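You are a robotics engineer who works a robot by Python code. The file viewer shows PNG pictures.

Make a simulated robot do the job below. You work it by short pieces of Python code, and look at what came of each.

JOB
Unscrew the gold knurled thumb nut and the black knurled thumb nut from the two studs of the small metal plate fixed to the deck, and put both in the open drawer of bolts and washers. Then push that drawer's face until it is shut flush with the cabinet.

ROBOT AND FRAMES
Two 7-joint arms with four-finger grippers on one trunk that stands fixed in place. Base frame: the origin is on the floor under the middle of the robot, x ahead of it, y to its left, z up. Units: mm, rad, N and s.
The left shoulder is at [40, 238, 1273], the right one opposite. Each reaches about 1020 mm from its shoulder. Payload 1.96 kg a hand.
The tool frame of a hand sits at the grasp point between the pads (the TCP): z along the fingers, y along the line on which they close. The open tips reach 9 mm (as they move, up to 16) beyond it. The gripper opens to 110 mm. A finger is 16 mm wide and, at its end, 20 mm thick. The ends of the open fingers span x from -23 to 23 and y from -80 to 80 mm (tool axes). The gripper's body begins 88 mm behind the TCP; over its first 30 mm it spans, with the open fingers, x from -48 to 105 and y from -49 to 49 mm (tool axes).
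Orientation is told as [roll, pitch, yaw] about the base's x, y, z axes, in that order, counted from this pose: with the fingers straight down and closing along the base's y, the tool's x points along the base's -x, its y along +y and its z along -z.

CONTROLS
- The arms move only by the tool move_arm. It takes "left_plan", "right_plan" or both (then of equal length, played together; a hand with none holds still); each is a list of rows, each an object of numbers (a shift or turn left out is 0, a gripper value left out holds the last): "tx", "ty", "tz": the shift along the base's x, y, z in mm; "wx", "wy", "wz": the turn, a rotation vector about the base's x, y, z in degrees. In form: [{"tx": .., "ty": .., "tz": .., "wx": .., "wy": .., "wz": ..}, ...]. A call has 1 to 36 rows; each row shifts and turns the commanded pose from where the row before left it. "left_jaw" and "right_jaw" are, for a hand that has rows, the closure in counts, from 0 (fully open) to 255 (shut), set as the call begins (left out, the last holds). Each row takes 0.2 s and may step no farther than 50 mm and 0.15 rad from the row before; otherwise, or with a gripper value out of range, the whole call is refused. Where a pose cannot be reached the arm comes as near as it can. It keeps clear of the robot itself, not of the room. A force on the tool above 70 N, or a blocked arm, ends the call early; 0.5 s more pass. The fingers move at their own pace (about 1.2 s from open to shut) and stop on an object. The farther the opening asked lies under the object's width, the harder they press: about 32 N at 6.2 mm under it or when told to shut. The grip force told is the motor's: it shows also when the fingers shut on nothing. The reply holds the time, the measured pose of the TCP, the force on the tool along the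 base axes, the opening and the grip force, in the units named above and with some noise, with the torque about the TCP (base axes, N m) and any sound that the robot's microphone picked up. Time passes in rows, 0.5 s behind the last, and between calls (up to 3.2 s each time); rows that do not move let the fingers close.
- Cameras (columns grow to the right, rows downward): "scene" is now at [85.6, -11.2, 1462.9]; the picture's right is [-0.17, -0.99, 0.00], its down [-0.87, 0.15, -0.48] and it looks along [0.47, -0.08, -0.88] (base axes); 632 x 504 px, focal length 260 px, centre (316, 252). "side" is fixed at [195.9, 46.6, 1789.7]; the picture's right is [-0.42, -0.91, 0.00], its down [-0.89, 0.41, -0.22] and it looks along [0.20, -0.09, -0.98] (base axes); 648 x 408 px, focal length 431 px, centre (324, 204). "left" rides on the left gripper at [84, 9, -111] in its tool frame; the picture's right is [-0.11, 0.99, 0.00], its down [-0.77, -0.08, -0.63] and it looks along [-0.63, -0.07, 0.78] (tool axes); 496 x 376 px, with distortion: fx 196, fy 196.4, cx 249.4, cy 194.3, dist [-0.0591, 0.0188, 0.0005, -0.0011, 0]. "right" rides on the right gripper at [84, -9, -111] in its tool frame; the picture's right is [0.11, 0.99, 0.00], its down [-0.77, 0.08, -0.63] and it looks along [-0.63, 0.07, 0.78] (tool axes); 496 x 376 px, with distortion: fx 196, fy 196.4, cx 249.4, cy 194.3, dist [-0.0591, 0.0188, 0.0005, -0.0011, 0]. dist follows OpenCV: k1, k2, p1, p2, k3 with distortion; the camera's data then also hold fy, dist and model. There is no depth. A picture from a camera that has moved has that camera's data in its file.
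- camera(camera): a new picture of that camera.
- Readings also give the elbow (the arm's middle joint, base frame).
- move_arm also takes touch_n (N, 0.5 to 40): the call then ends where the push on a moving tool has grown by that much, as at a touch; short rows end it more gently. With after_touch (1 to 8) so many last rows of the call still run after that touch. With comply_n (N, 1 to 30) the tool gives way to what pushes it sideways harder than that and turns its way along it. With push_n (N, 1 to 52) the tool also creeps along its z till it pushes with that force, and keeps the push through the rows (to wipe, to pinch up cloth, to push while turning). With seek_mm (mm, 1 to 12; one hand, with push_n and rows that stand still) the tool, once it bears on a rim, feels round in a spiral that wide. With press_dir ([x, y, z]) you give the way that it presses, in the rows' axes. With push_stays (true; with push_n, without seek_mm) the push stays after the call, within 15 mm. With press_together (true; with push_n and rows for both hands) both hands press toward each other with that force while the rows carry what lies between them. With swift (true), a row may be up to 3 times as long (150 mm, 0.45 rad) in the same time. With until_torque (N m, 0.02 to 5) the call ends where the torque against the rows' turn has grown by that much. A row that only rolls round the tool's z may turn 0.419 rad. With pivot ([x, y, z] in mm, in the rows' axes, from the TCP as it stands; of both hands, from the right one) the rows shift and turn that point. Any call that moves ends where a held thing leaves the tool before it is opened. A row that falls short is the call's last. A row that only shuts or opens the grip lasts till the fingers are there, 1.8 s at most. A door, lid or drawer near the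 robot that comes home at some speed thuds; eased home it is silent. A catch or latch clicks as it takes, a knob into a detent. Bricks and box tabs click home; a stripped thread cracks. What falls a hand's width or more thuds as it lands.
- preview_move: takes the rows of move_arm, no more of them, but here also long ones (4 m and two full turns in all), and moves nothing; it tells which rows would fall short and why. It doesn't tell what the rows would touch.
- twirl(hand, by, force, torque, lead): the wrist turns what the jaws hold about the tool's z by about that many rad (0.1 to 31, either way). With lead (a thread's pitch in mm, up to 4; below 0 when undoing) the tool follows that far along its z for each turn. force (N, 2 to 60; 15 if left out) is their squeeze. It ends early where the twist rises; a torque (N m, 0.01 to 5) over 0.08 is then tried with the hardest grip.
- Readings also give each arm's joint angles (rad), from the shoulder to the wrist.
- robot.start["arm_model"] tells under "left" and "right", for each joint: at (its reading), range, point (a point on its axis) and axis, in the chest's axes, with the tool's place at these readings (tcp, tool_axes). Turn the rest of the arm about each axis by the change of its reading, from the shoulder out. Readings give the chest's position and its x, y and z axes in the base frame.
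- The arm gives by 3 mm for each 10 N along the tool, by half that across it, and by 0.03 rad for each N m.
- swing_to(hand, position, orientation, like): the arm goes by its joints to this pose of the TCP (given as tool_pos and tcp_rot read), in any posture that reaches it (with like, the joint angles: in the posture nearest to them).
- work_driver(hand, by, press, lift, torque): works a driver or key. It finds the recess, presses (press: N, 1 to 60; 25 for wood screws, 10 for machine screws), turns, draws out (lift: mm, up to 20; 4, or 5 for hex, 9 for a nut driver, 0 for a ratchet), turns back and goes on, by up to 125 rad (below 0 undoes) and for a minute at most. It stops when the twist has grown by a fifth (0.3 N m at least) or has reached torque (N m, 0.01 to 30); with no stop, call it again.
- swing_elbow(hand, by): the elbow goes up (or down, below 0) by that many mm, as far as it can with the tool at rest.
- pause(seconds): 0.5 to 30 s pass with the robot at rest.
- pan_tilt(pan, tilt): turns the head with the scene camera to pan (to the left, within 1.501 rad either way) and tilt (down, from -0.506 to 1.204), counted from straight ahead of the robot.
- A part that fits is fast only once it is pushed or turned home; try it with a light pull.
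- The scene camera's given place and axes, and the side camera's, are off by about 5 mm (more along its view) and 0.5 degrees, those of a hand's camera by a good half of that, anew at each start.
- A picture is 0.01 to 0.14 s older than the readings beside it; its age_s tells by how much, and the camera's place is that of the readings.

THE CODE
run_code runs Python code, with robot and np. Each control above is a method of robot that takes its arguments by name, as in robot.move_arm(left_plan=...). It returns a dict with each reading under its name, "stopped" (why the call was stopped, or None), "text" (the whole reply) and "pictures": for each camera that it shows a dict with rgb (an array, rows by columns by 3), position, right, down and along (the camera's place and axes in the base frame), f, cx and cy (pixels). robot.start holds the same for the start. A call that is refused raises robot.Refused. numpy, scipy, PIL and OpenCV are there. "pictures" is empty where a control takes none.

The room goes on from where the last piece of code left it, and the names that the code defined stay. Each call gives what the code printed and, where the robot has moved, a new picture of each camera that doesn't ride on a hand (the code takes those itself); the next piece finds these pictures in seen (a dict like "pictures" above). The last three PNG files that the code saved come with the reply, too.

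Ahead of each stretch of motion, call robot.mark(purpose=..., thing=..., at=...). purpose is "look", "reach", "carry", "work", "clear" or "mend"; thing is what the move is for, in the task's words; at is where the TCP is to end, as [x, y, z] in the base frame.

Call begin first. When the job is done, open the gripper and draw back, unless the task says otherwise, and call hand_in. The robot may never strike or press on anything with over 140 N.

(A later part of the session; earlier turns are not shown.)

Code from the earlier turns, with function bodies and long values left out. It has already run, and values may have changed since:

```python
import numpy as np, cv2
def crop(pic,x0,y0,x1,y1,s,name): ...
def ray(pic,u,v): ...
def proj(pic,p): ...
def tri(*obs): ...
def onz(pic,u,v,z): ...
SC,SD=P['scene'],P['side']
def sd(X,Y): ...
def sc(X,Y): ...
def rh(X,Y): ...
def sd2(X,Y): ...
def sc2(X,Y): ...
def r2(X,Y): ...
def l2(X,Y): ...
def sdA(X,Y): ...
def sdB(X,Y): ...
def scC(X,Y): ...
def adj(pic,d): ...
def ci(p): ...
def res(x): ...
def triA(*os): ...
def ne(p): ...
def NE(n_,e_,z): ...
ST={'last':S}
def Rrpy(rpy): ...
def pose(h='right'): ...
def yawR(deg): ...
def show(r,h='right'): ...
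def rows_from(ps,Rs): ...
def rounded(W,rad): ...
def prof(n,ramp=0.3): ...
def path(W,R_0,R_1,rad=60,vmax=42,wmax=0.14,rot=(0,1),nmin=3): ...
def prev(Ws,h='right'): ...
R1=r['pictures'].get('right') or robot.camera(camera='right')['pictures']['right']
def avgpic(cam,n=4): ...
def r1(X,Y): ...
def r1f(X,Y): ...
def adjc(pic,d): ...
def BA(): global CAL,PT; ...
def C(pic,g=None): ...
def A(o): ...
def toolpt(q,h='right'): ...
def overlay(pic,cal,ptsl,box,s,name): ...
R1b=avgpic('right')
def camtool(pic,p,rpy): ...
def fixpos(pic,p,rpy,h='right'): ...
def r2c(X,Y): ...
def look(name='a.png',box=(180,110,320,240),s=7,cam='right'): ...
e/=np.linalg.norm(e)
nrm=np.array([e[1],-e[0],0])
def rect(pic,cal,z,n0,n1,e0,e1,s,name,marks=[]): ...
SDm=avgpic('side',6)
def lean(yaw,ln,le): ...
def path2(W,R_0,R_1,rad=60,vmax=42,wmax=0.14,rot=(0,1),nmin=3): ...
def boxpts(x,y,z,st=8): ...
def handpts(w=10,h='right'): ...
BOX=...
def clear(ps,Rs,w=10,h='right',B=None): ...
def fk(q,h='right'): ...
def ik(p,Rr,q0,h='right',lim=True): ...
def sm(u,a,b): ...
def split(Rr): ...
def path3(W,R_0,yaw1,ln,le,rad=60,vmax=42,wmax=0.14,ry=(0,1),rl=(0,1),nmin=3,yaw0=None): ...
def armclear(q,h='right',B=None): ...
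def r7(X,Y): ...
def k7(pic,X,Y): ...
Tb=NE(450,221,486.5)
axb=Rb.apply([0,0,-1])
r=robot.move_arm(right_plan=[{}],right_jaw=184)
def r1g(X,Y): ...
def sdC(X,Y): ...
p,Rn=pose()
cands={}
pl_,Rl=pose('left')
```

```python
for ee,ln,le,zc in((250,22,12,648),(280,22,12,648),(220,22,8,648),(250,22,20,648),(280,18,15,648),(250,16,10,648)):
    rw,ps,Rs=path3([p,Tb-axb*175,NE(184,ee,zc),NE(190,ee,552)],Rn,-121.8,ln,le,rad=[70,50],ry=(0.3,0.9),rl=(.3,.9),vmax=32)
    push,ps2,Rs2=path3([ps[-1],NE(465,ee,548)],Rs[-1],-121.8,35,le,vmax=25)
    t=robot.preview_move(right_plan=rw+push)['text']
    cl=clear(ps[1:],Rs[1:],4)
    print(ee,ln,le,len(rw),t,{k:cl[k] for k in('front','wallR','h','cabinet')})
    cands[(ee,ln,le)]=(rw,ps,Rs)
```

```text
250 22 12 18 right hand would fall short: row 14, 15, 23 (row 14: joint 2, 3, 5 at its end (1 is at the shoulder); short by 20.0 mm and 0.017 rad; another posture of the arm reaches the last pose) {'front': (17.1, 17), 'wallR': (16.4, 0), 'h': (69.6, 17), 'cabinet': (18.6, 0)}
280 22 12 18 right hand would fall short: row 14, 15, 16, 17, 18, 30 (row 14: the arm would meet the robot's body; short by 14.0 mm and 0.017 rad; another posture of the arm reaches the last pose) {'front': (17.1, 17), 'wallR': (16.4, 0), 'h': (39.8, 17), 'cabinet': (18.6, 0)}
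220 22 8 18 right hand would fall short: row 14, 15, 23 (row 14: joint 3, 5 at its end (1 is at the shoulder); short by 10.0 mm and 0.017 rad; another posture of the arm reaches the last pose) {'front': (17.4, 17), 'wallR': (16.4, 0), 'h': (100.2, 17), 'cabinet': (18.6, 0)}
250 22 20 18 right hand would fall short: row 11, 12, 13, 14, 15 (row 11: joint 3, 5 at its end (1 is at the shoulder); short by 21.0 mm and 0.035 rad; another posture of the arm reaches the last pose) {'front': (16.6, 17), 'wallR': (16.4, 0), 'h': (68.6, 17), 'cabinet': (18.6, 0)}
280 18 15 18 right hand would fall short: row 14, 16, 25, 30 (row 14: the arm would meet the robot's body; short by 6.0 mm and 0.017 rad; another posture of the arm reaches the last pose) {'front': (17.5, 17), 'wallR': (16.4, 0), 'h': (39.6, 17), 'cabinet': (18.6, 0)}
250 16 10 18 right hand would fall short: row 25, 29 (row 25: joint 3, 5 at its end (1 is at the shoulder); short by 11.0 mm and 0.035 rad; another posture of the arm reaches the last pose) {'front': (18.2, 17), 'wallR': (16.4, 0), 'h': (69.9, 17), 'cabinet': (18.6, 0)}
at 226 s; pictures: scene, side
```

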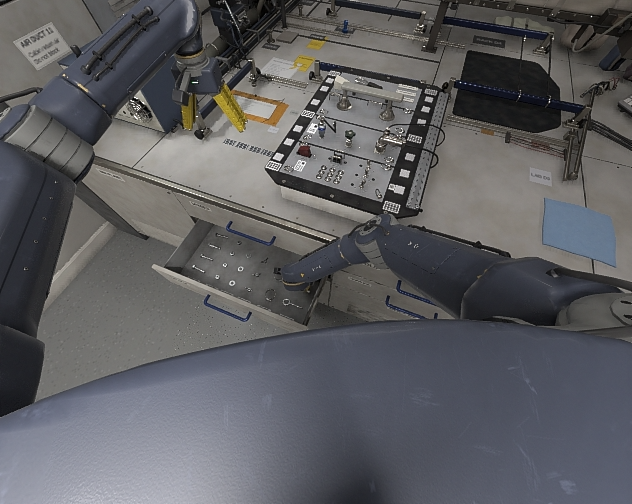

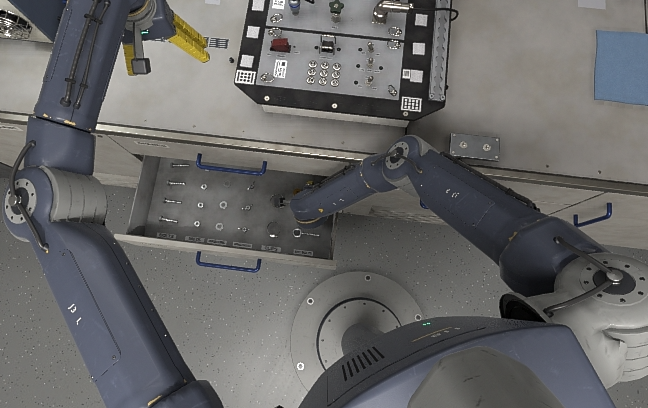

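```python
pl_,Rl=pose('left')
LC={}
for ee,ln,le,yw in((295,45,0,-31.8),(295,38,0,-31.8),(295,38,-10,-31.8),(590,45,15,-31.8),(590,45,25,-31.8),(590,55,15,-31.8)):
    rl_,psl,Rsl=path3([pl_,NE(300,max(ee,450),870),NE(150,ee,620),NE(185,ee,545)],Rl,yw,ln,le,rad=[150,70],ry=(0,0.7),rl=(.1,.9),vmax=36)
    push=rows_from([NE(n_,ee,545) for n_ in np.linspace(185,465,8)],[Rsl[-1]]*8)
    t=robot.preview_move(left_plan=(rl_+push)[:36])['text']
    cl=clear(psl[1:],Rsl[1:],4,'left');cl2=clear([NE(457,ee,545)],[Rsl[-1]],4,'left')
    print(ee,ln,le,len(rl_),t,{k:cl[k] for k in('front','board','h','cabinet')},{k:cl2[k] for k in('uph','cabinet')})
    LC[(ee,ln,le)]=(rl_,psl,Rsl)
    q=np.array(ST['last']['left_joint angles'])
    for i in range(0,len(psl),2):q,er=ik(psl[i],Rsl[i],q,'left')
    print('  ',q.round(2),fk(q,'left')[2][3].round())
    for n_ in(250,320,390,460):q,er=ik(NE(n_,ee,545),Rsl[-1],q,'left')
    print('  ',q.round(2),fk(q,'left')[2][3].round(),armclear(q,'left'))
```

```text
295 45 0 26 left hand would fall short: row 32, 33 (row 32: the arm would meet the other arm; short by 17.0 mm and 0.0 rad; no clear posture reaches the last pose from here; it does with the tool turned by [-0.157, 0.105, -0.192] rad about the base axes) {'front': (22.1, 25), 'board': (84.4, 4), 'h': (26.5, 25), 'cabinet': (143.1, 9)} {'uph': (27.1, 0), 'cabinet': (27.2, 0)}
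   [-0.11  0.63 -1.03  1.66 -0.4  -0.53  1.19] [ 17. 476. 899.]
   [ 0.41  0.27 -1.23  1.18  0.02 -0.55  1.03] [224. 327. 879.] {'cabinet': 181, 'board': 267}
295 38 0 26 left hand would fall short: row 32, 33 (row 32: the arm would meet the other arm; short by 40.0 mm and 0.0 rad; no clear posture reaches the last pose from here; it does with the tool turned by [-0.175, 0.105, -0.157] rad about the base axes) {'front': (21.6, 25), 'board': (84.4, 4), 'h': (26.7, 25), 'cabinet': (142.6, 9)} {'uph': (14.5, 0), 'cabinet': (24.7, 0)}
   [ 0.    0.66 -1.16  1.71 -0.13 -0.71  1.15] [ 55. 486. 905.]
   [ 0.48  0.27 -1.29  1.19  0.27 -0.68  0.95] [247. 325. 890.] {'cabinet': 160, 'board': 242}
295 38 -10 26 every row is in reach {'front': (20.5, 25), 'board': (84.4, 4), 'h': (25.7, 25), 'cabinet': (143.4, 9)} {'uph': (16.8, 0), 'cabinet': (23.2, 0)}
   [-0.04  0.67 -1.02  1.68  0.21 -0.49  0.73] [ 41. 491. 908.]
   [ 0.48  0.29 -1.24  1.15  0.6  -0.52  0.59] [249. 336. 894.] {'cabinet': 160, 'board': 242}
590 45 15 24 every row is in reach {'front': (20.1, 23), 'board': (107.1, 3), 'h': (26.5, 23), 'cabinet': (142.3, 8)} {'uph': (31.0, 0), 'cabinet': (24.9, 0)}
   [-0.03  0.72 -0.66  1.32 -0.04 -0.16  0.56] [ 56. 515. 926.]
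   [ 0.58  0.35 -1.09  0.69  0.2  -0.14  0.51] [285. 362. 924.] {'cabinet': 179, 'board': 287}
590 45 25 24 every row is in reach {'front': (18.8, 23), 'board': (107.1, 3), 'h': (23.5, 23), 'cabinet': (141.6, 8)} {'uph': (32.5, 0), 'cabinet': (23.5, 0)}
   [-0.05  0.68 -0.68  1.34 -0.67 -0.34  1.18] [ 48. 501. 916.]
   [ 0.51  0.29 -0.94  0.71 -0.46 -0.29  1.01] [267. 340. 906.] {'cabinet': 176, 'board': 277}
590 55 15 24 every row is in reach {'front': (21.1, 23), 'board': (107.1, 3), 'h': (26.6, 23), 'cabinet': (143.2, 8)} {'uph': (47.9, 0), 'cabinet': (26.8, 0)}
   [-0.09  0.63 -0.5   1.2  -0.1   0.15  0.35] [ 35. 486. 905.]
   [ 0.5   0.27 -0.79  0.56 -0.1   0.16  0.4 ] [268. 335. 905.] {'cabinet': 204, 'board': 320}
at 226 s; pictures: scene, side
```

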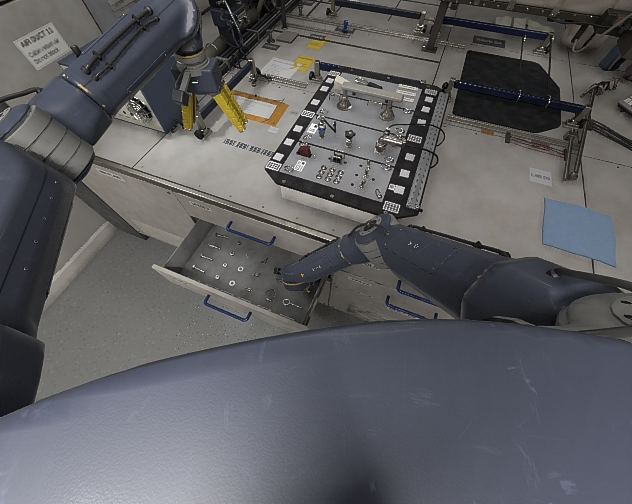

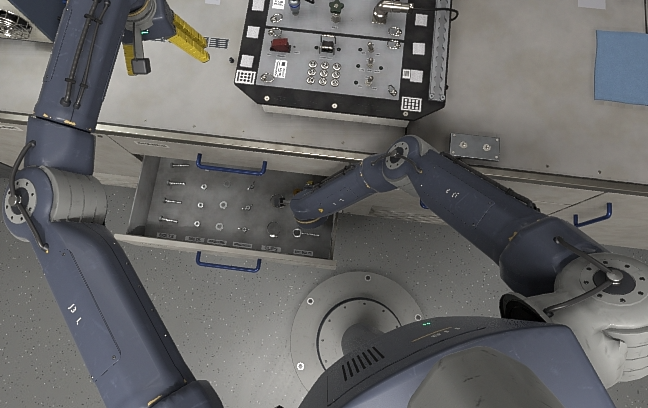

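```python
EE,ZZ=290,535
rl_,psl,Rsl=path3([pl_,NE(300,450,870),NE(145,EE,615),NE(192,EE,ZZ)],Rl,-31.8,45,0,rad=[150,70],ry=(0,0.7),rl=(.1,.9),vmax=36)
rr_,psr,Rsr=path3([p,Tb-axb*170,NE(385,175,765),NE(420,30,845)],Rn,-121.8,0,0,rad=[70,90],rl=(.14,.7),vmax=34)
print(len(rl_),len(rr_),clear(psr[1:],Rsr[1:],32),clear(psl[1:],Rsl[1:],4,'left'))
rr_=rr_+[{}]*(len(rl_)-len(rr_))
push=rows_from([NE(n_,EE,ZZ) for n_ in np.linspace(192,465,7)],[Rsl[-1]]*7)
t=robot.preview_move(left_plan=rl_+push,right_plan=rr_+[{}]*6)['text'];print(t)
assert t.startswith('every')
robot.mark(purpose='reach',thing="the drawer's face",at=NE(208,EE,ZZ).round().tolist())
r=robot.move_arm(left_plan=rl_,right_plan=rr_,left_jaw=255);ST['last']=r;print(r['text']);print(ne(pose('left')[0]))
L1=look('a.png',(0,0,496,376),2,'left')
R17=look('b.png',(0,0,496,376),2)
```

```text
26 18 {'cabinet': (18.6, 0), 'cabR': (37.4, 0), 'board': (84.9, 17), 'uph': (56.8, 3), 'front': (78.7, 0), 'wallR': (16.4, 0), 'hR': (120.4, 17), 'plate': (135.6, 17), 'h': (148.8, 0)} {'cabinet': (143.1, 8), 'cabR': (292.6, 25), 'board': (84.1, 4), 'uph': (188.3, 13), 'front': (15.1, 25), 'wallR': (117.7, 25), 'hR': (394.5, 25), 'plate': (516.4, 25), 'h': (28.5, 25)}
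every row is in reach
time: 231.5
left_tool_pos: [317.0, 146.2, 532.2]
left_tcp_rot: [-0.005, -0.785, -0.55]
left_force: [-0.1, 0.1, 0.0]
left_moment: [-0.01, -0.02, 0.0]
left_grip_width: 0.0
left_grip_force: 23.7
left_joint angles: [-0.136, 0.578, -0.96, 1.616, -0.374, -0.482, 1.091]
left_elbow: [6.0, 456.2, 889.1]
right_tool_pos: [375.4, -198.3, 842.4]
right_tcp_rot: [-0.002, -0.004, -2.127]
right_force: [0.6, -0.5, 0.3]
right_moment: [0.0, 0.01, -0.01]
right_grip_width: 31.8
right_grip_force: 3.6
right_joint angles: [1.463, 0.719, -2.129, 2.293, -2.47, 1.391, 0.29]
right_elbow: [388.3, -509.5, 1218.1]
left joints allow a turn about the tool's z of: [5.585, -4.014]
right joints allow a turn about the tool's z of: [3.316, -3.665]
chest position: [0.3, -0.9, 1272.9]
chest axes: [[1.0, 0.0, 0.0], [0.0, 1.0, 0.0], [0.0, 0.0, 1.0]]
head pan, tilt: [-0.169, 1.073]
[192.2 291.4 532.2]
at 231 s; pictures: scene, side, a.png, b.png
```

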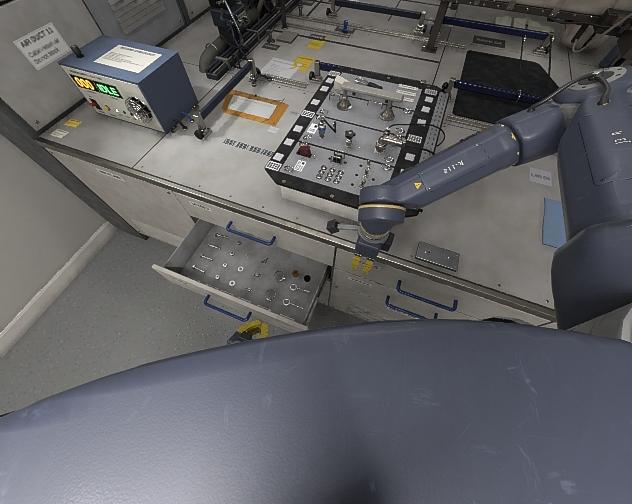

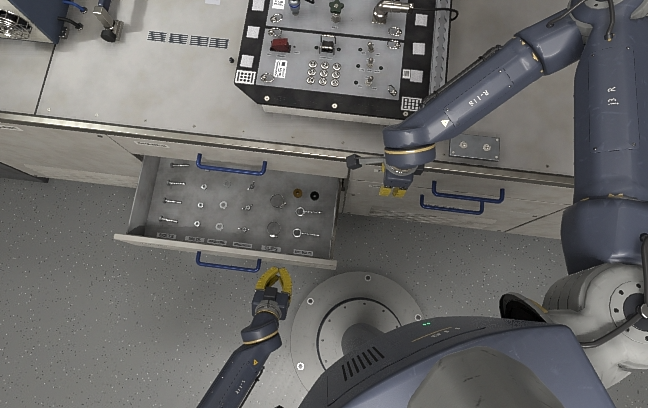

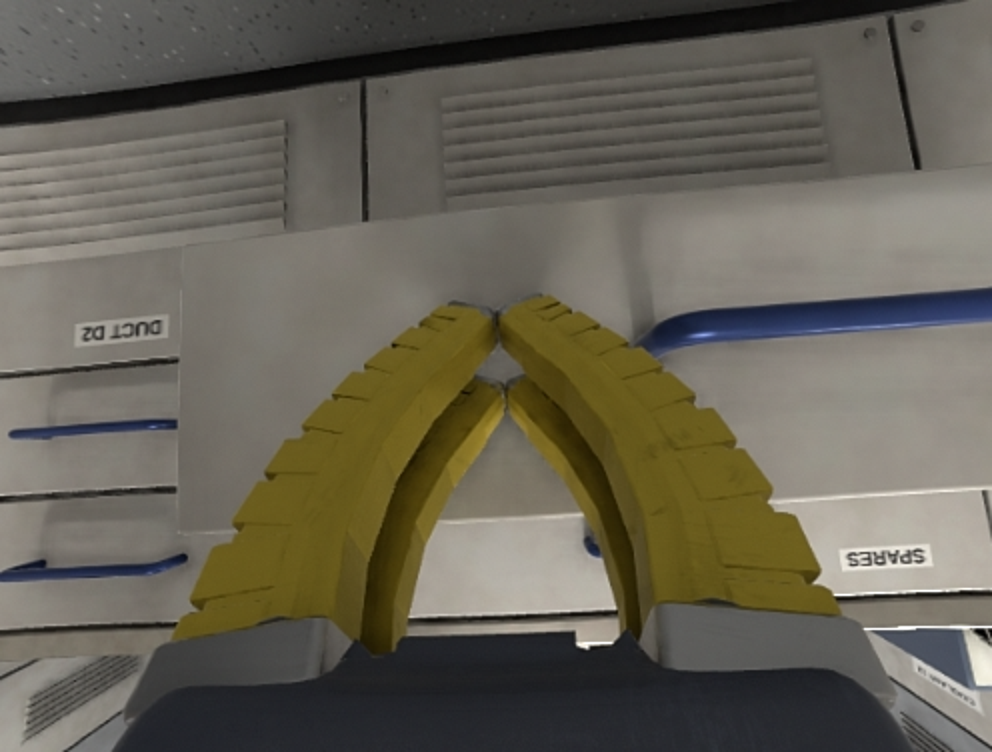

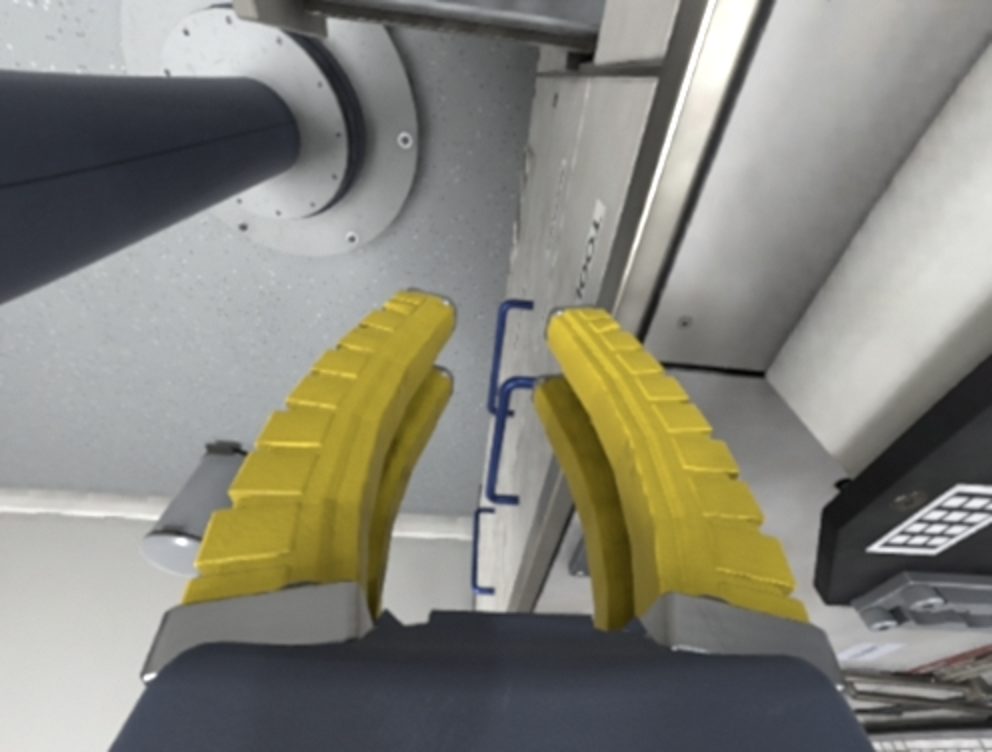

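```python
robot.mark(purpose='work',thing="the drawer's face",at=NE(460,EE,ZZ).round().tolist())
st=[3,5,6,6,6,8,11,14,16,18,18,18,18,18,18,17,15,12,9,6,4]
print(sum(st))
def nrows(st):return [dict(tx=float(s*nrm[0]),ty=float(s*nrm[1])) for s in st]
r=robot.move_arm(left_plan=nrows(st));show(r,'left');print(r['stopped'],ne(pose('left')[0]))
L2=look('a.png',(0,0,496,376),2,'left')
R18=look('b.png',(200,0,380,120),6)
```

```text
246
time: 235.9
left_tool_pos: [522.9, 15.5, 534.2]
left_tcp_rot: [-0.006, -0.783, -0.546]
left_force: [-3.1, 1.1, 0.2]
left_moment: [-0.04, -0.03, -0.04]
left_grip_width: 0.0
left_grip_force: 26.5
left_joint angles: [0.333, 0.276, -1.154, 1.203, -0.012, -0.529, 0.965]
left_elbow: [194.4, 330.7, 865.7]
left joints allow a turn about the tool's z of: [5.585, -2.618]
None [436.  289.  534.2]
at 236 s; pictures: scene, side, a.png, b.png
```

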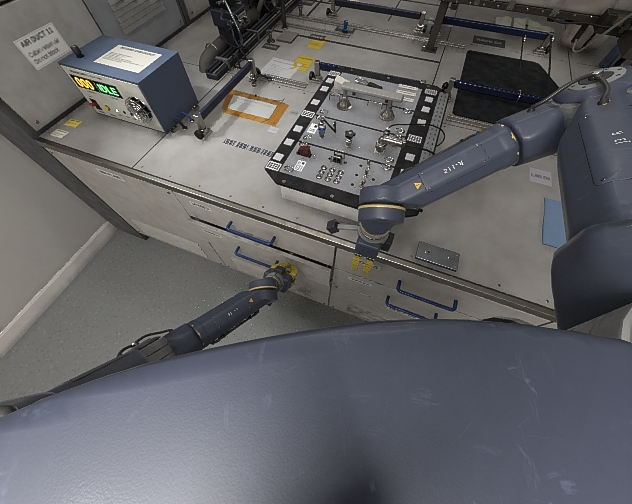

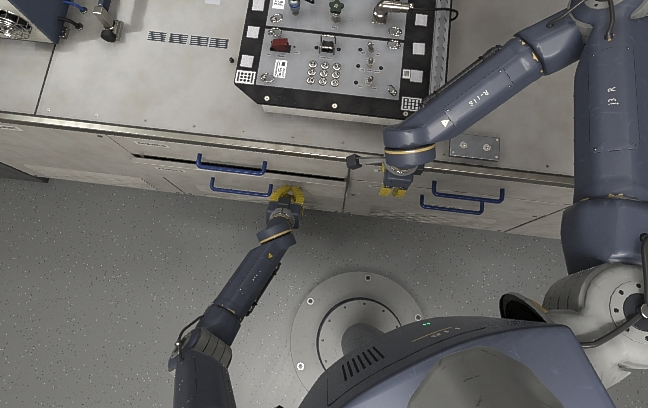

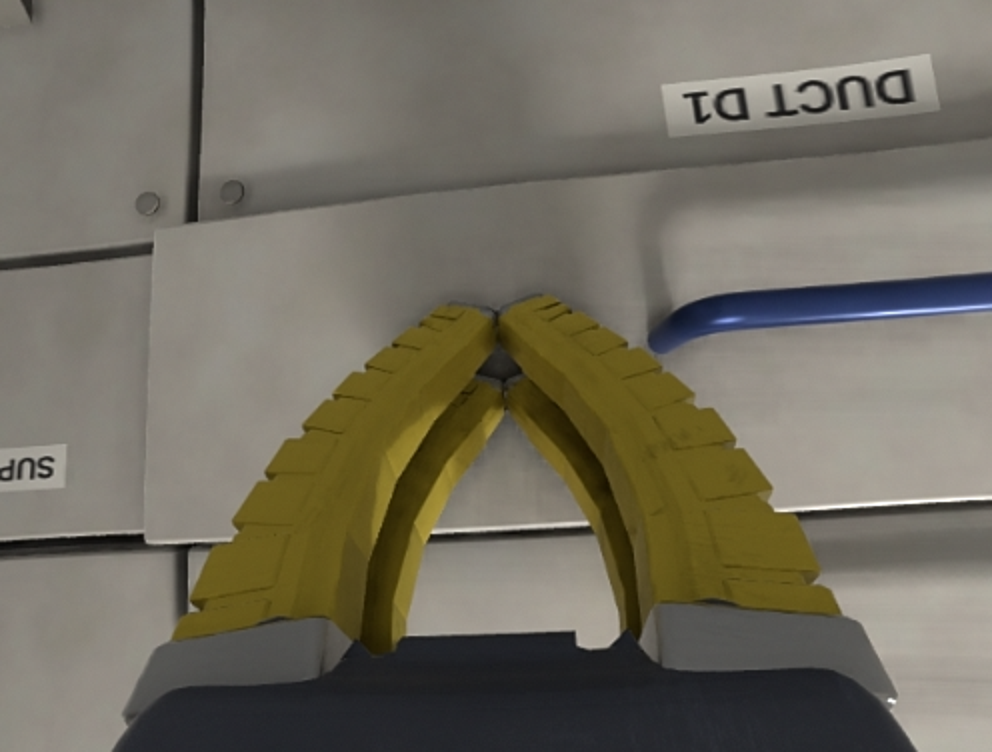

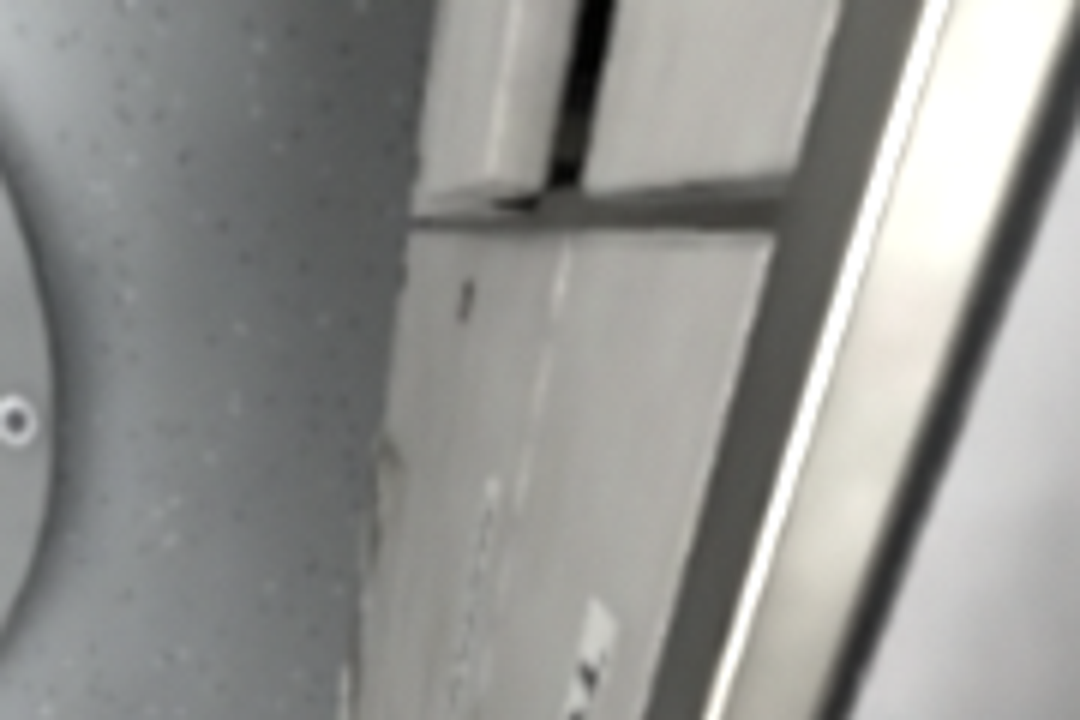

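```python
r=robot.move_arm(left_plan=nrows([3,4,4,4,3,3,2,2,2,2,2,2,2,2]),touch_n=12);show(r,'left');print(r['stopped'],ne(pose('left')[0]))
L3=look('a.png',(0,0,496,376),2,'left')
R19=look('b.png',(200,0,380,120),6)
```

```text
time: 238.5
left_tool_pos: [542.9, 3.9, 534.2]
left_tcp_rot: [-0.006, -0.785, -0.548]
left_force: [-2.8, 2.2, 1.3]
left_moment: [-0.02, -0.04, -0.03]
left_grip_width: 0.0
left_grip_force: 26.3
left_joint angles: [0.38, 0.243, -1.182, 1.136, -0.002, -0.51, 0.977]
left_elbow: [212.2, 315.6, 870.6]
left joints allow a turn about the tool's z of: [5.585, -2.443]
heard: click
stopped in row 10 (left hand): the force on the tool changed by as much as was asked; the commanded pose now lies on the row's line, as far along as the tool got
stopped in row 10 (left hand): the force on the tool changed by as much as was asked; the commanded pose now lies on the row's line, as far along as the tool got [459.2 289.7 534.2]
at 238 s; pictures: scene, side, a.png, b.png
```

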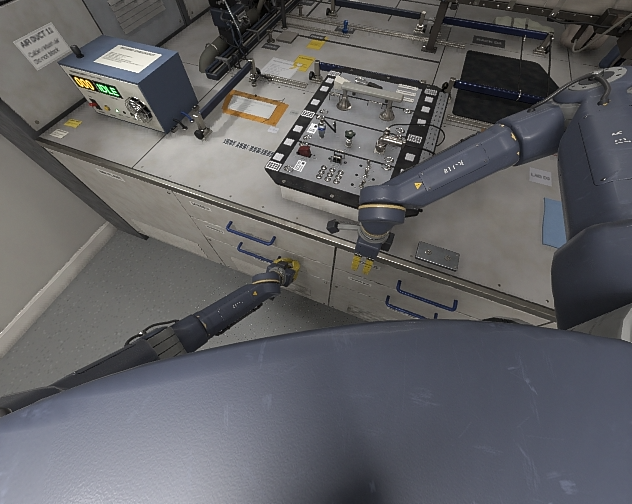

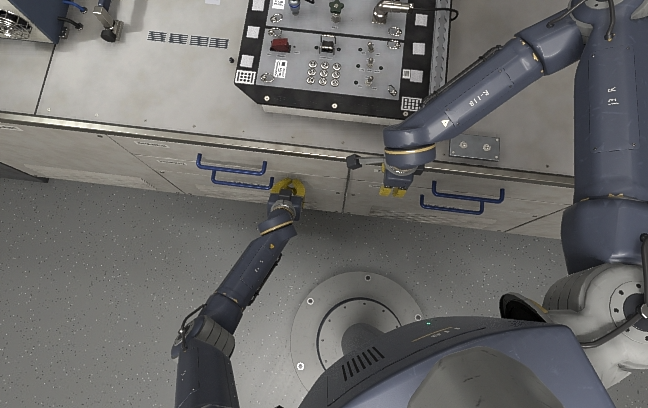

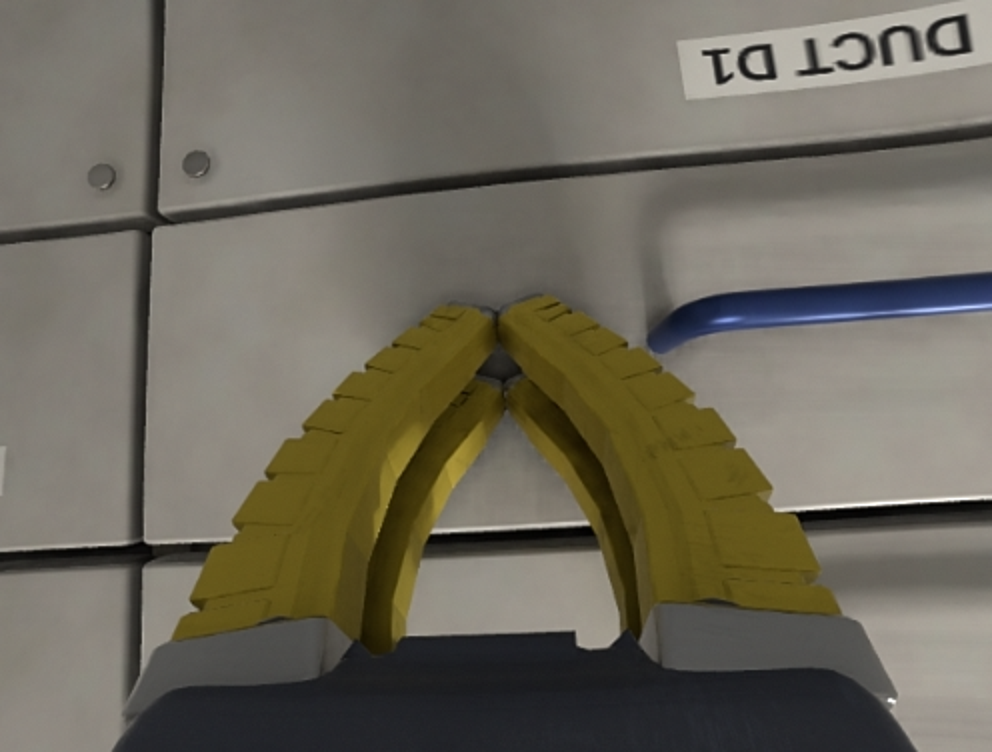

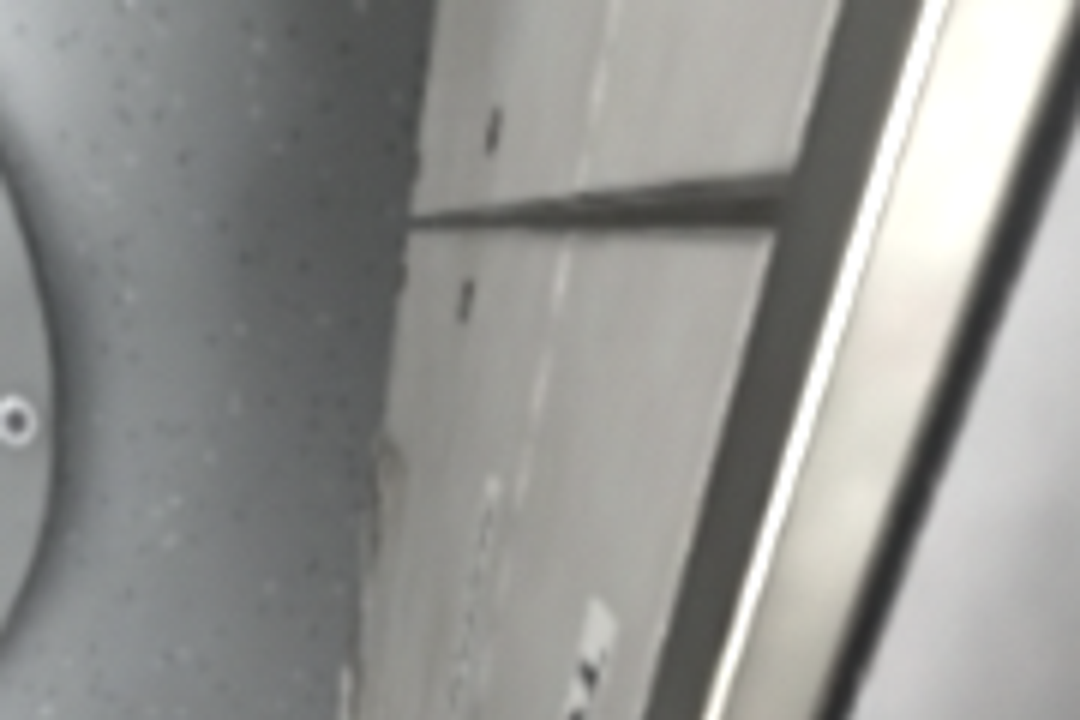

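```python
d=-nrm-0.12*e+np.array([0,0,0.25])
st=[14,28,36,34,24,10]
robot.mark(purpose='clear',thing="the drawer's face",at=(pose('left')[0]+d*sum(st)).round().tolist())
r=robot.move_arm(left_plan=[dict(tx=float(s*d[0]),ty=float(s*d[1]),tz=float(s*d[2])) for s in st],left_jaw=0);show(r,'left');print(r['stopped'],ne(pose('left')[0]))
L4=look('a.png',(0,0,496,376),2,'left')
R20=look('b.png',(200,0,380,120),6)
SDf=avgpic('side',3);crop(SDf,100,0,648,260,2,'c.png')
```

```text
time: 240.1
left_tool_pos: [410.0, 67.5, 569.6]
left_tcp_rot: [0.004, -0.784, -0.555]
left_force: [0.0, 0.0, 0.6]
left_moment: [-0.01, 0.01, -0.02]
left_grip_width: 110.2
left_grip_force: 0.2
left_joint angles: [0.113, 0.476, -1.101, 1.613, -0.089, -0.709, 1.042]
left_elbow: [101.7, 412.9, 872.4]
left joints allow a turn about the tool's z of: [5.585, -2.967]
None [312.7 273.6 569.6]
at 240 s; pictures: scene, side, a.png, b.png, c.png
```

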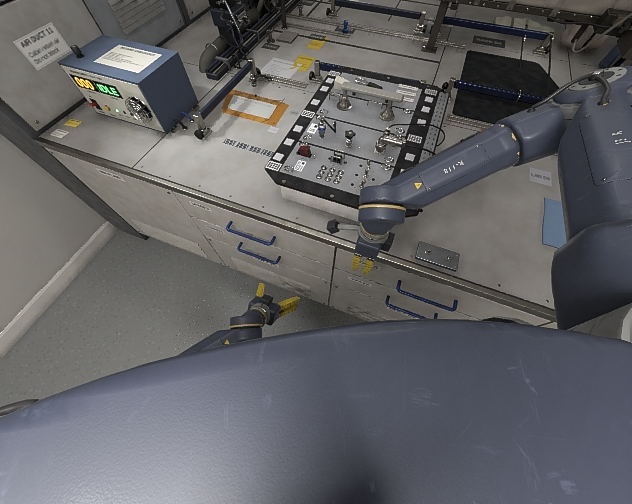

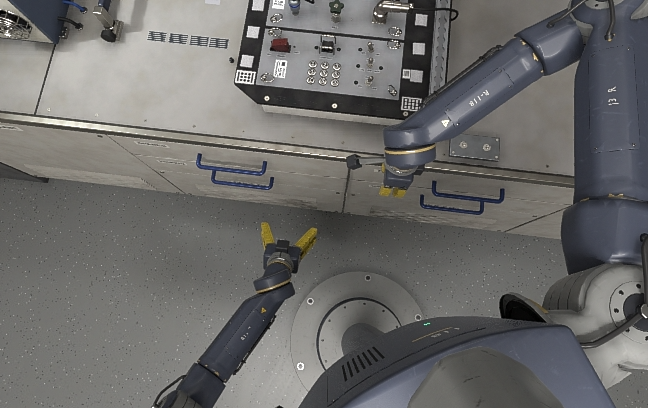

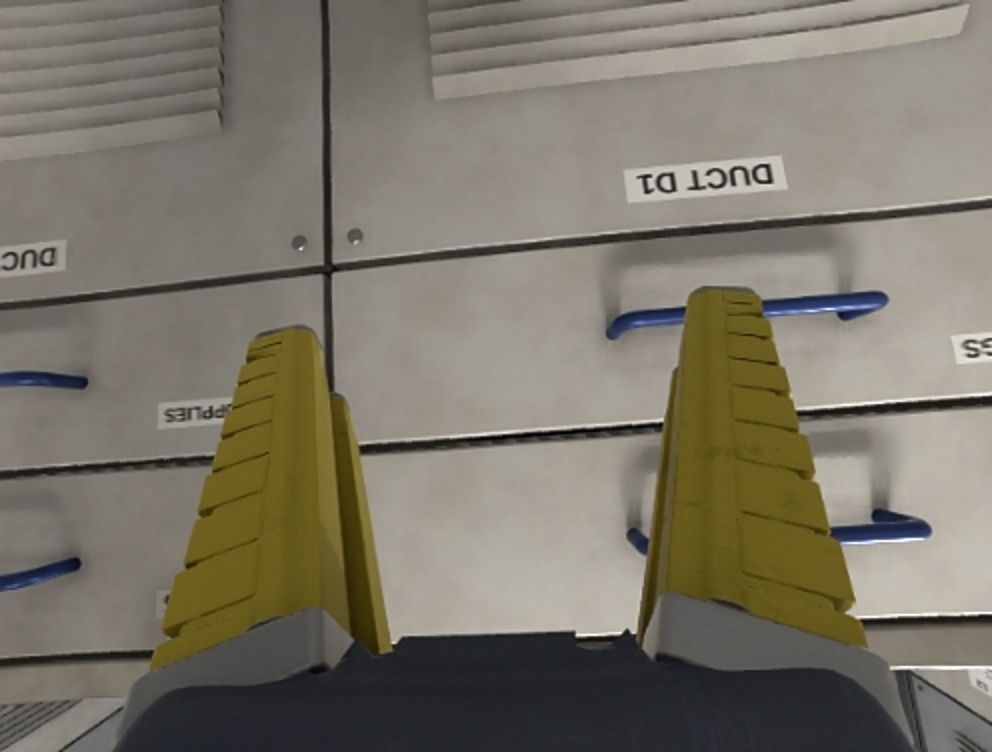

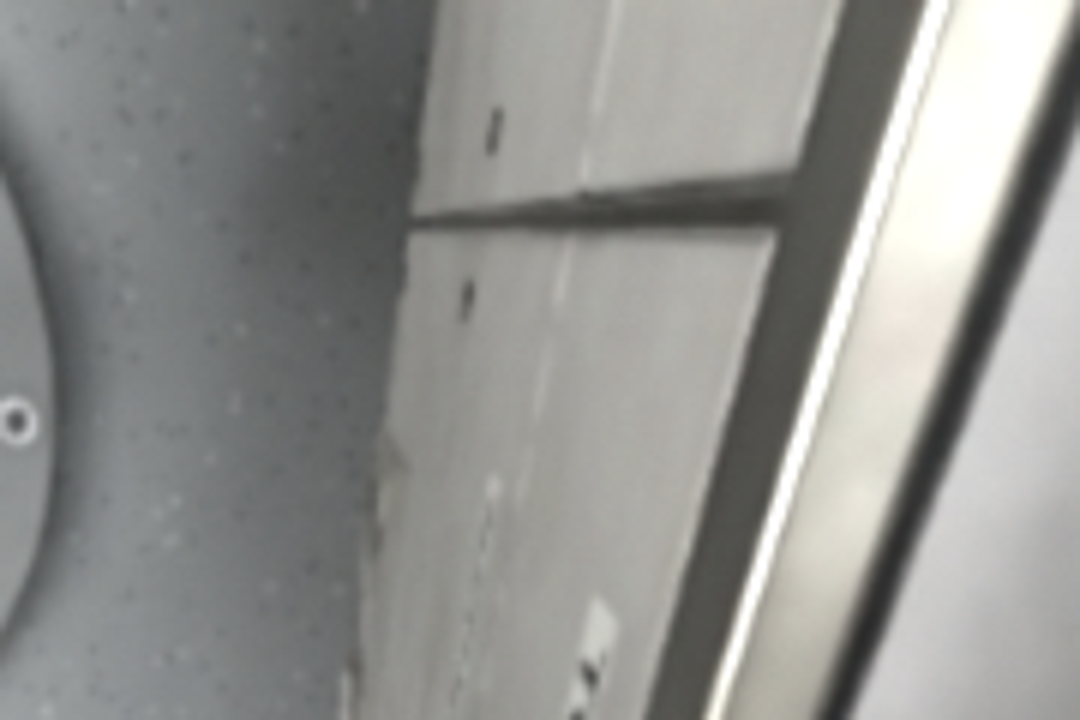

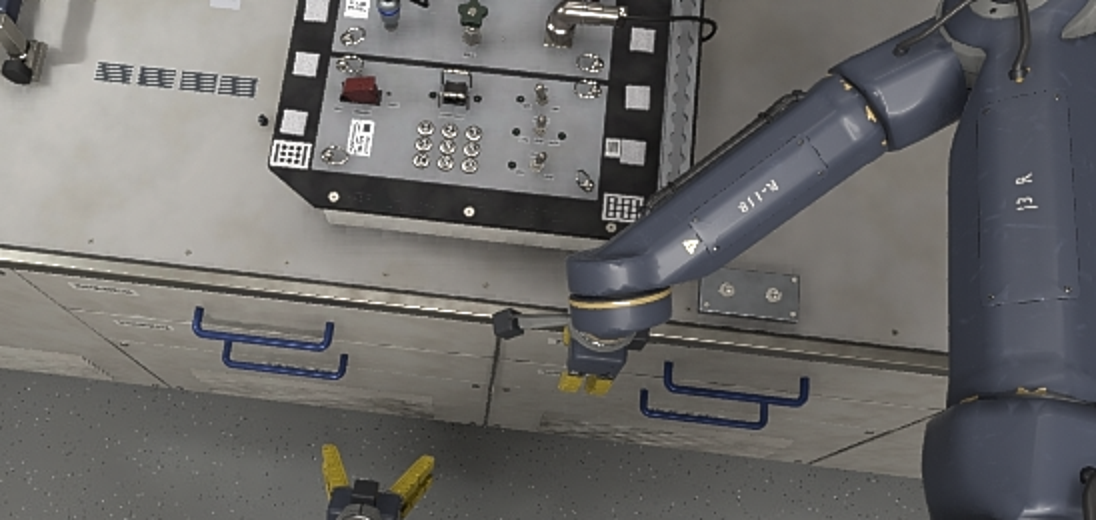

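Request:
hand_in()

```text
Handed in.
```

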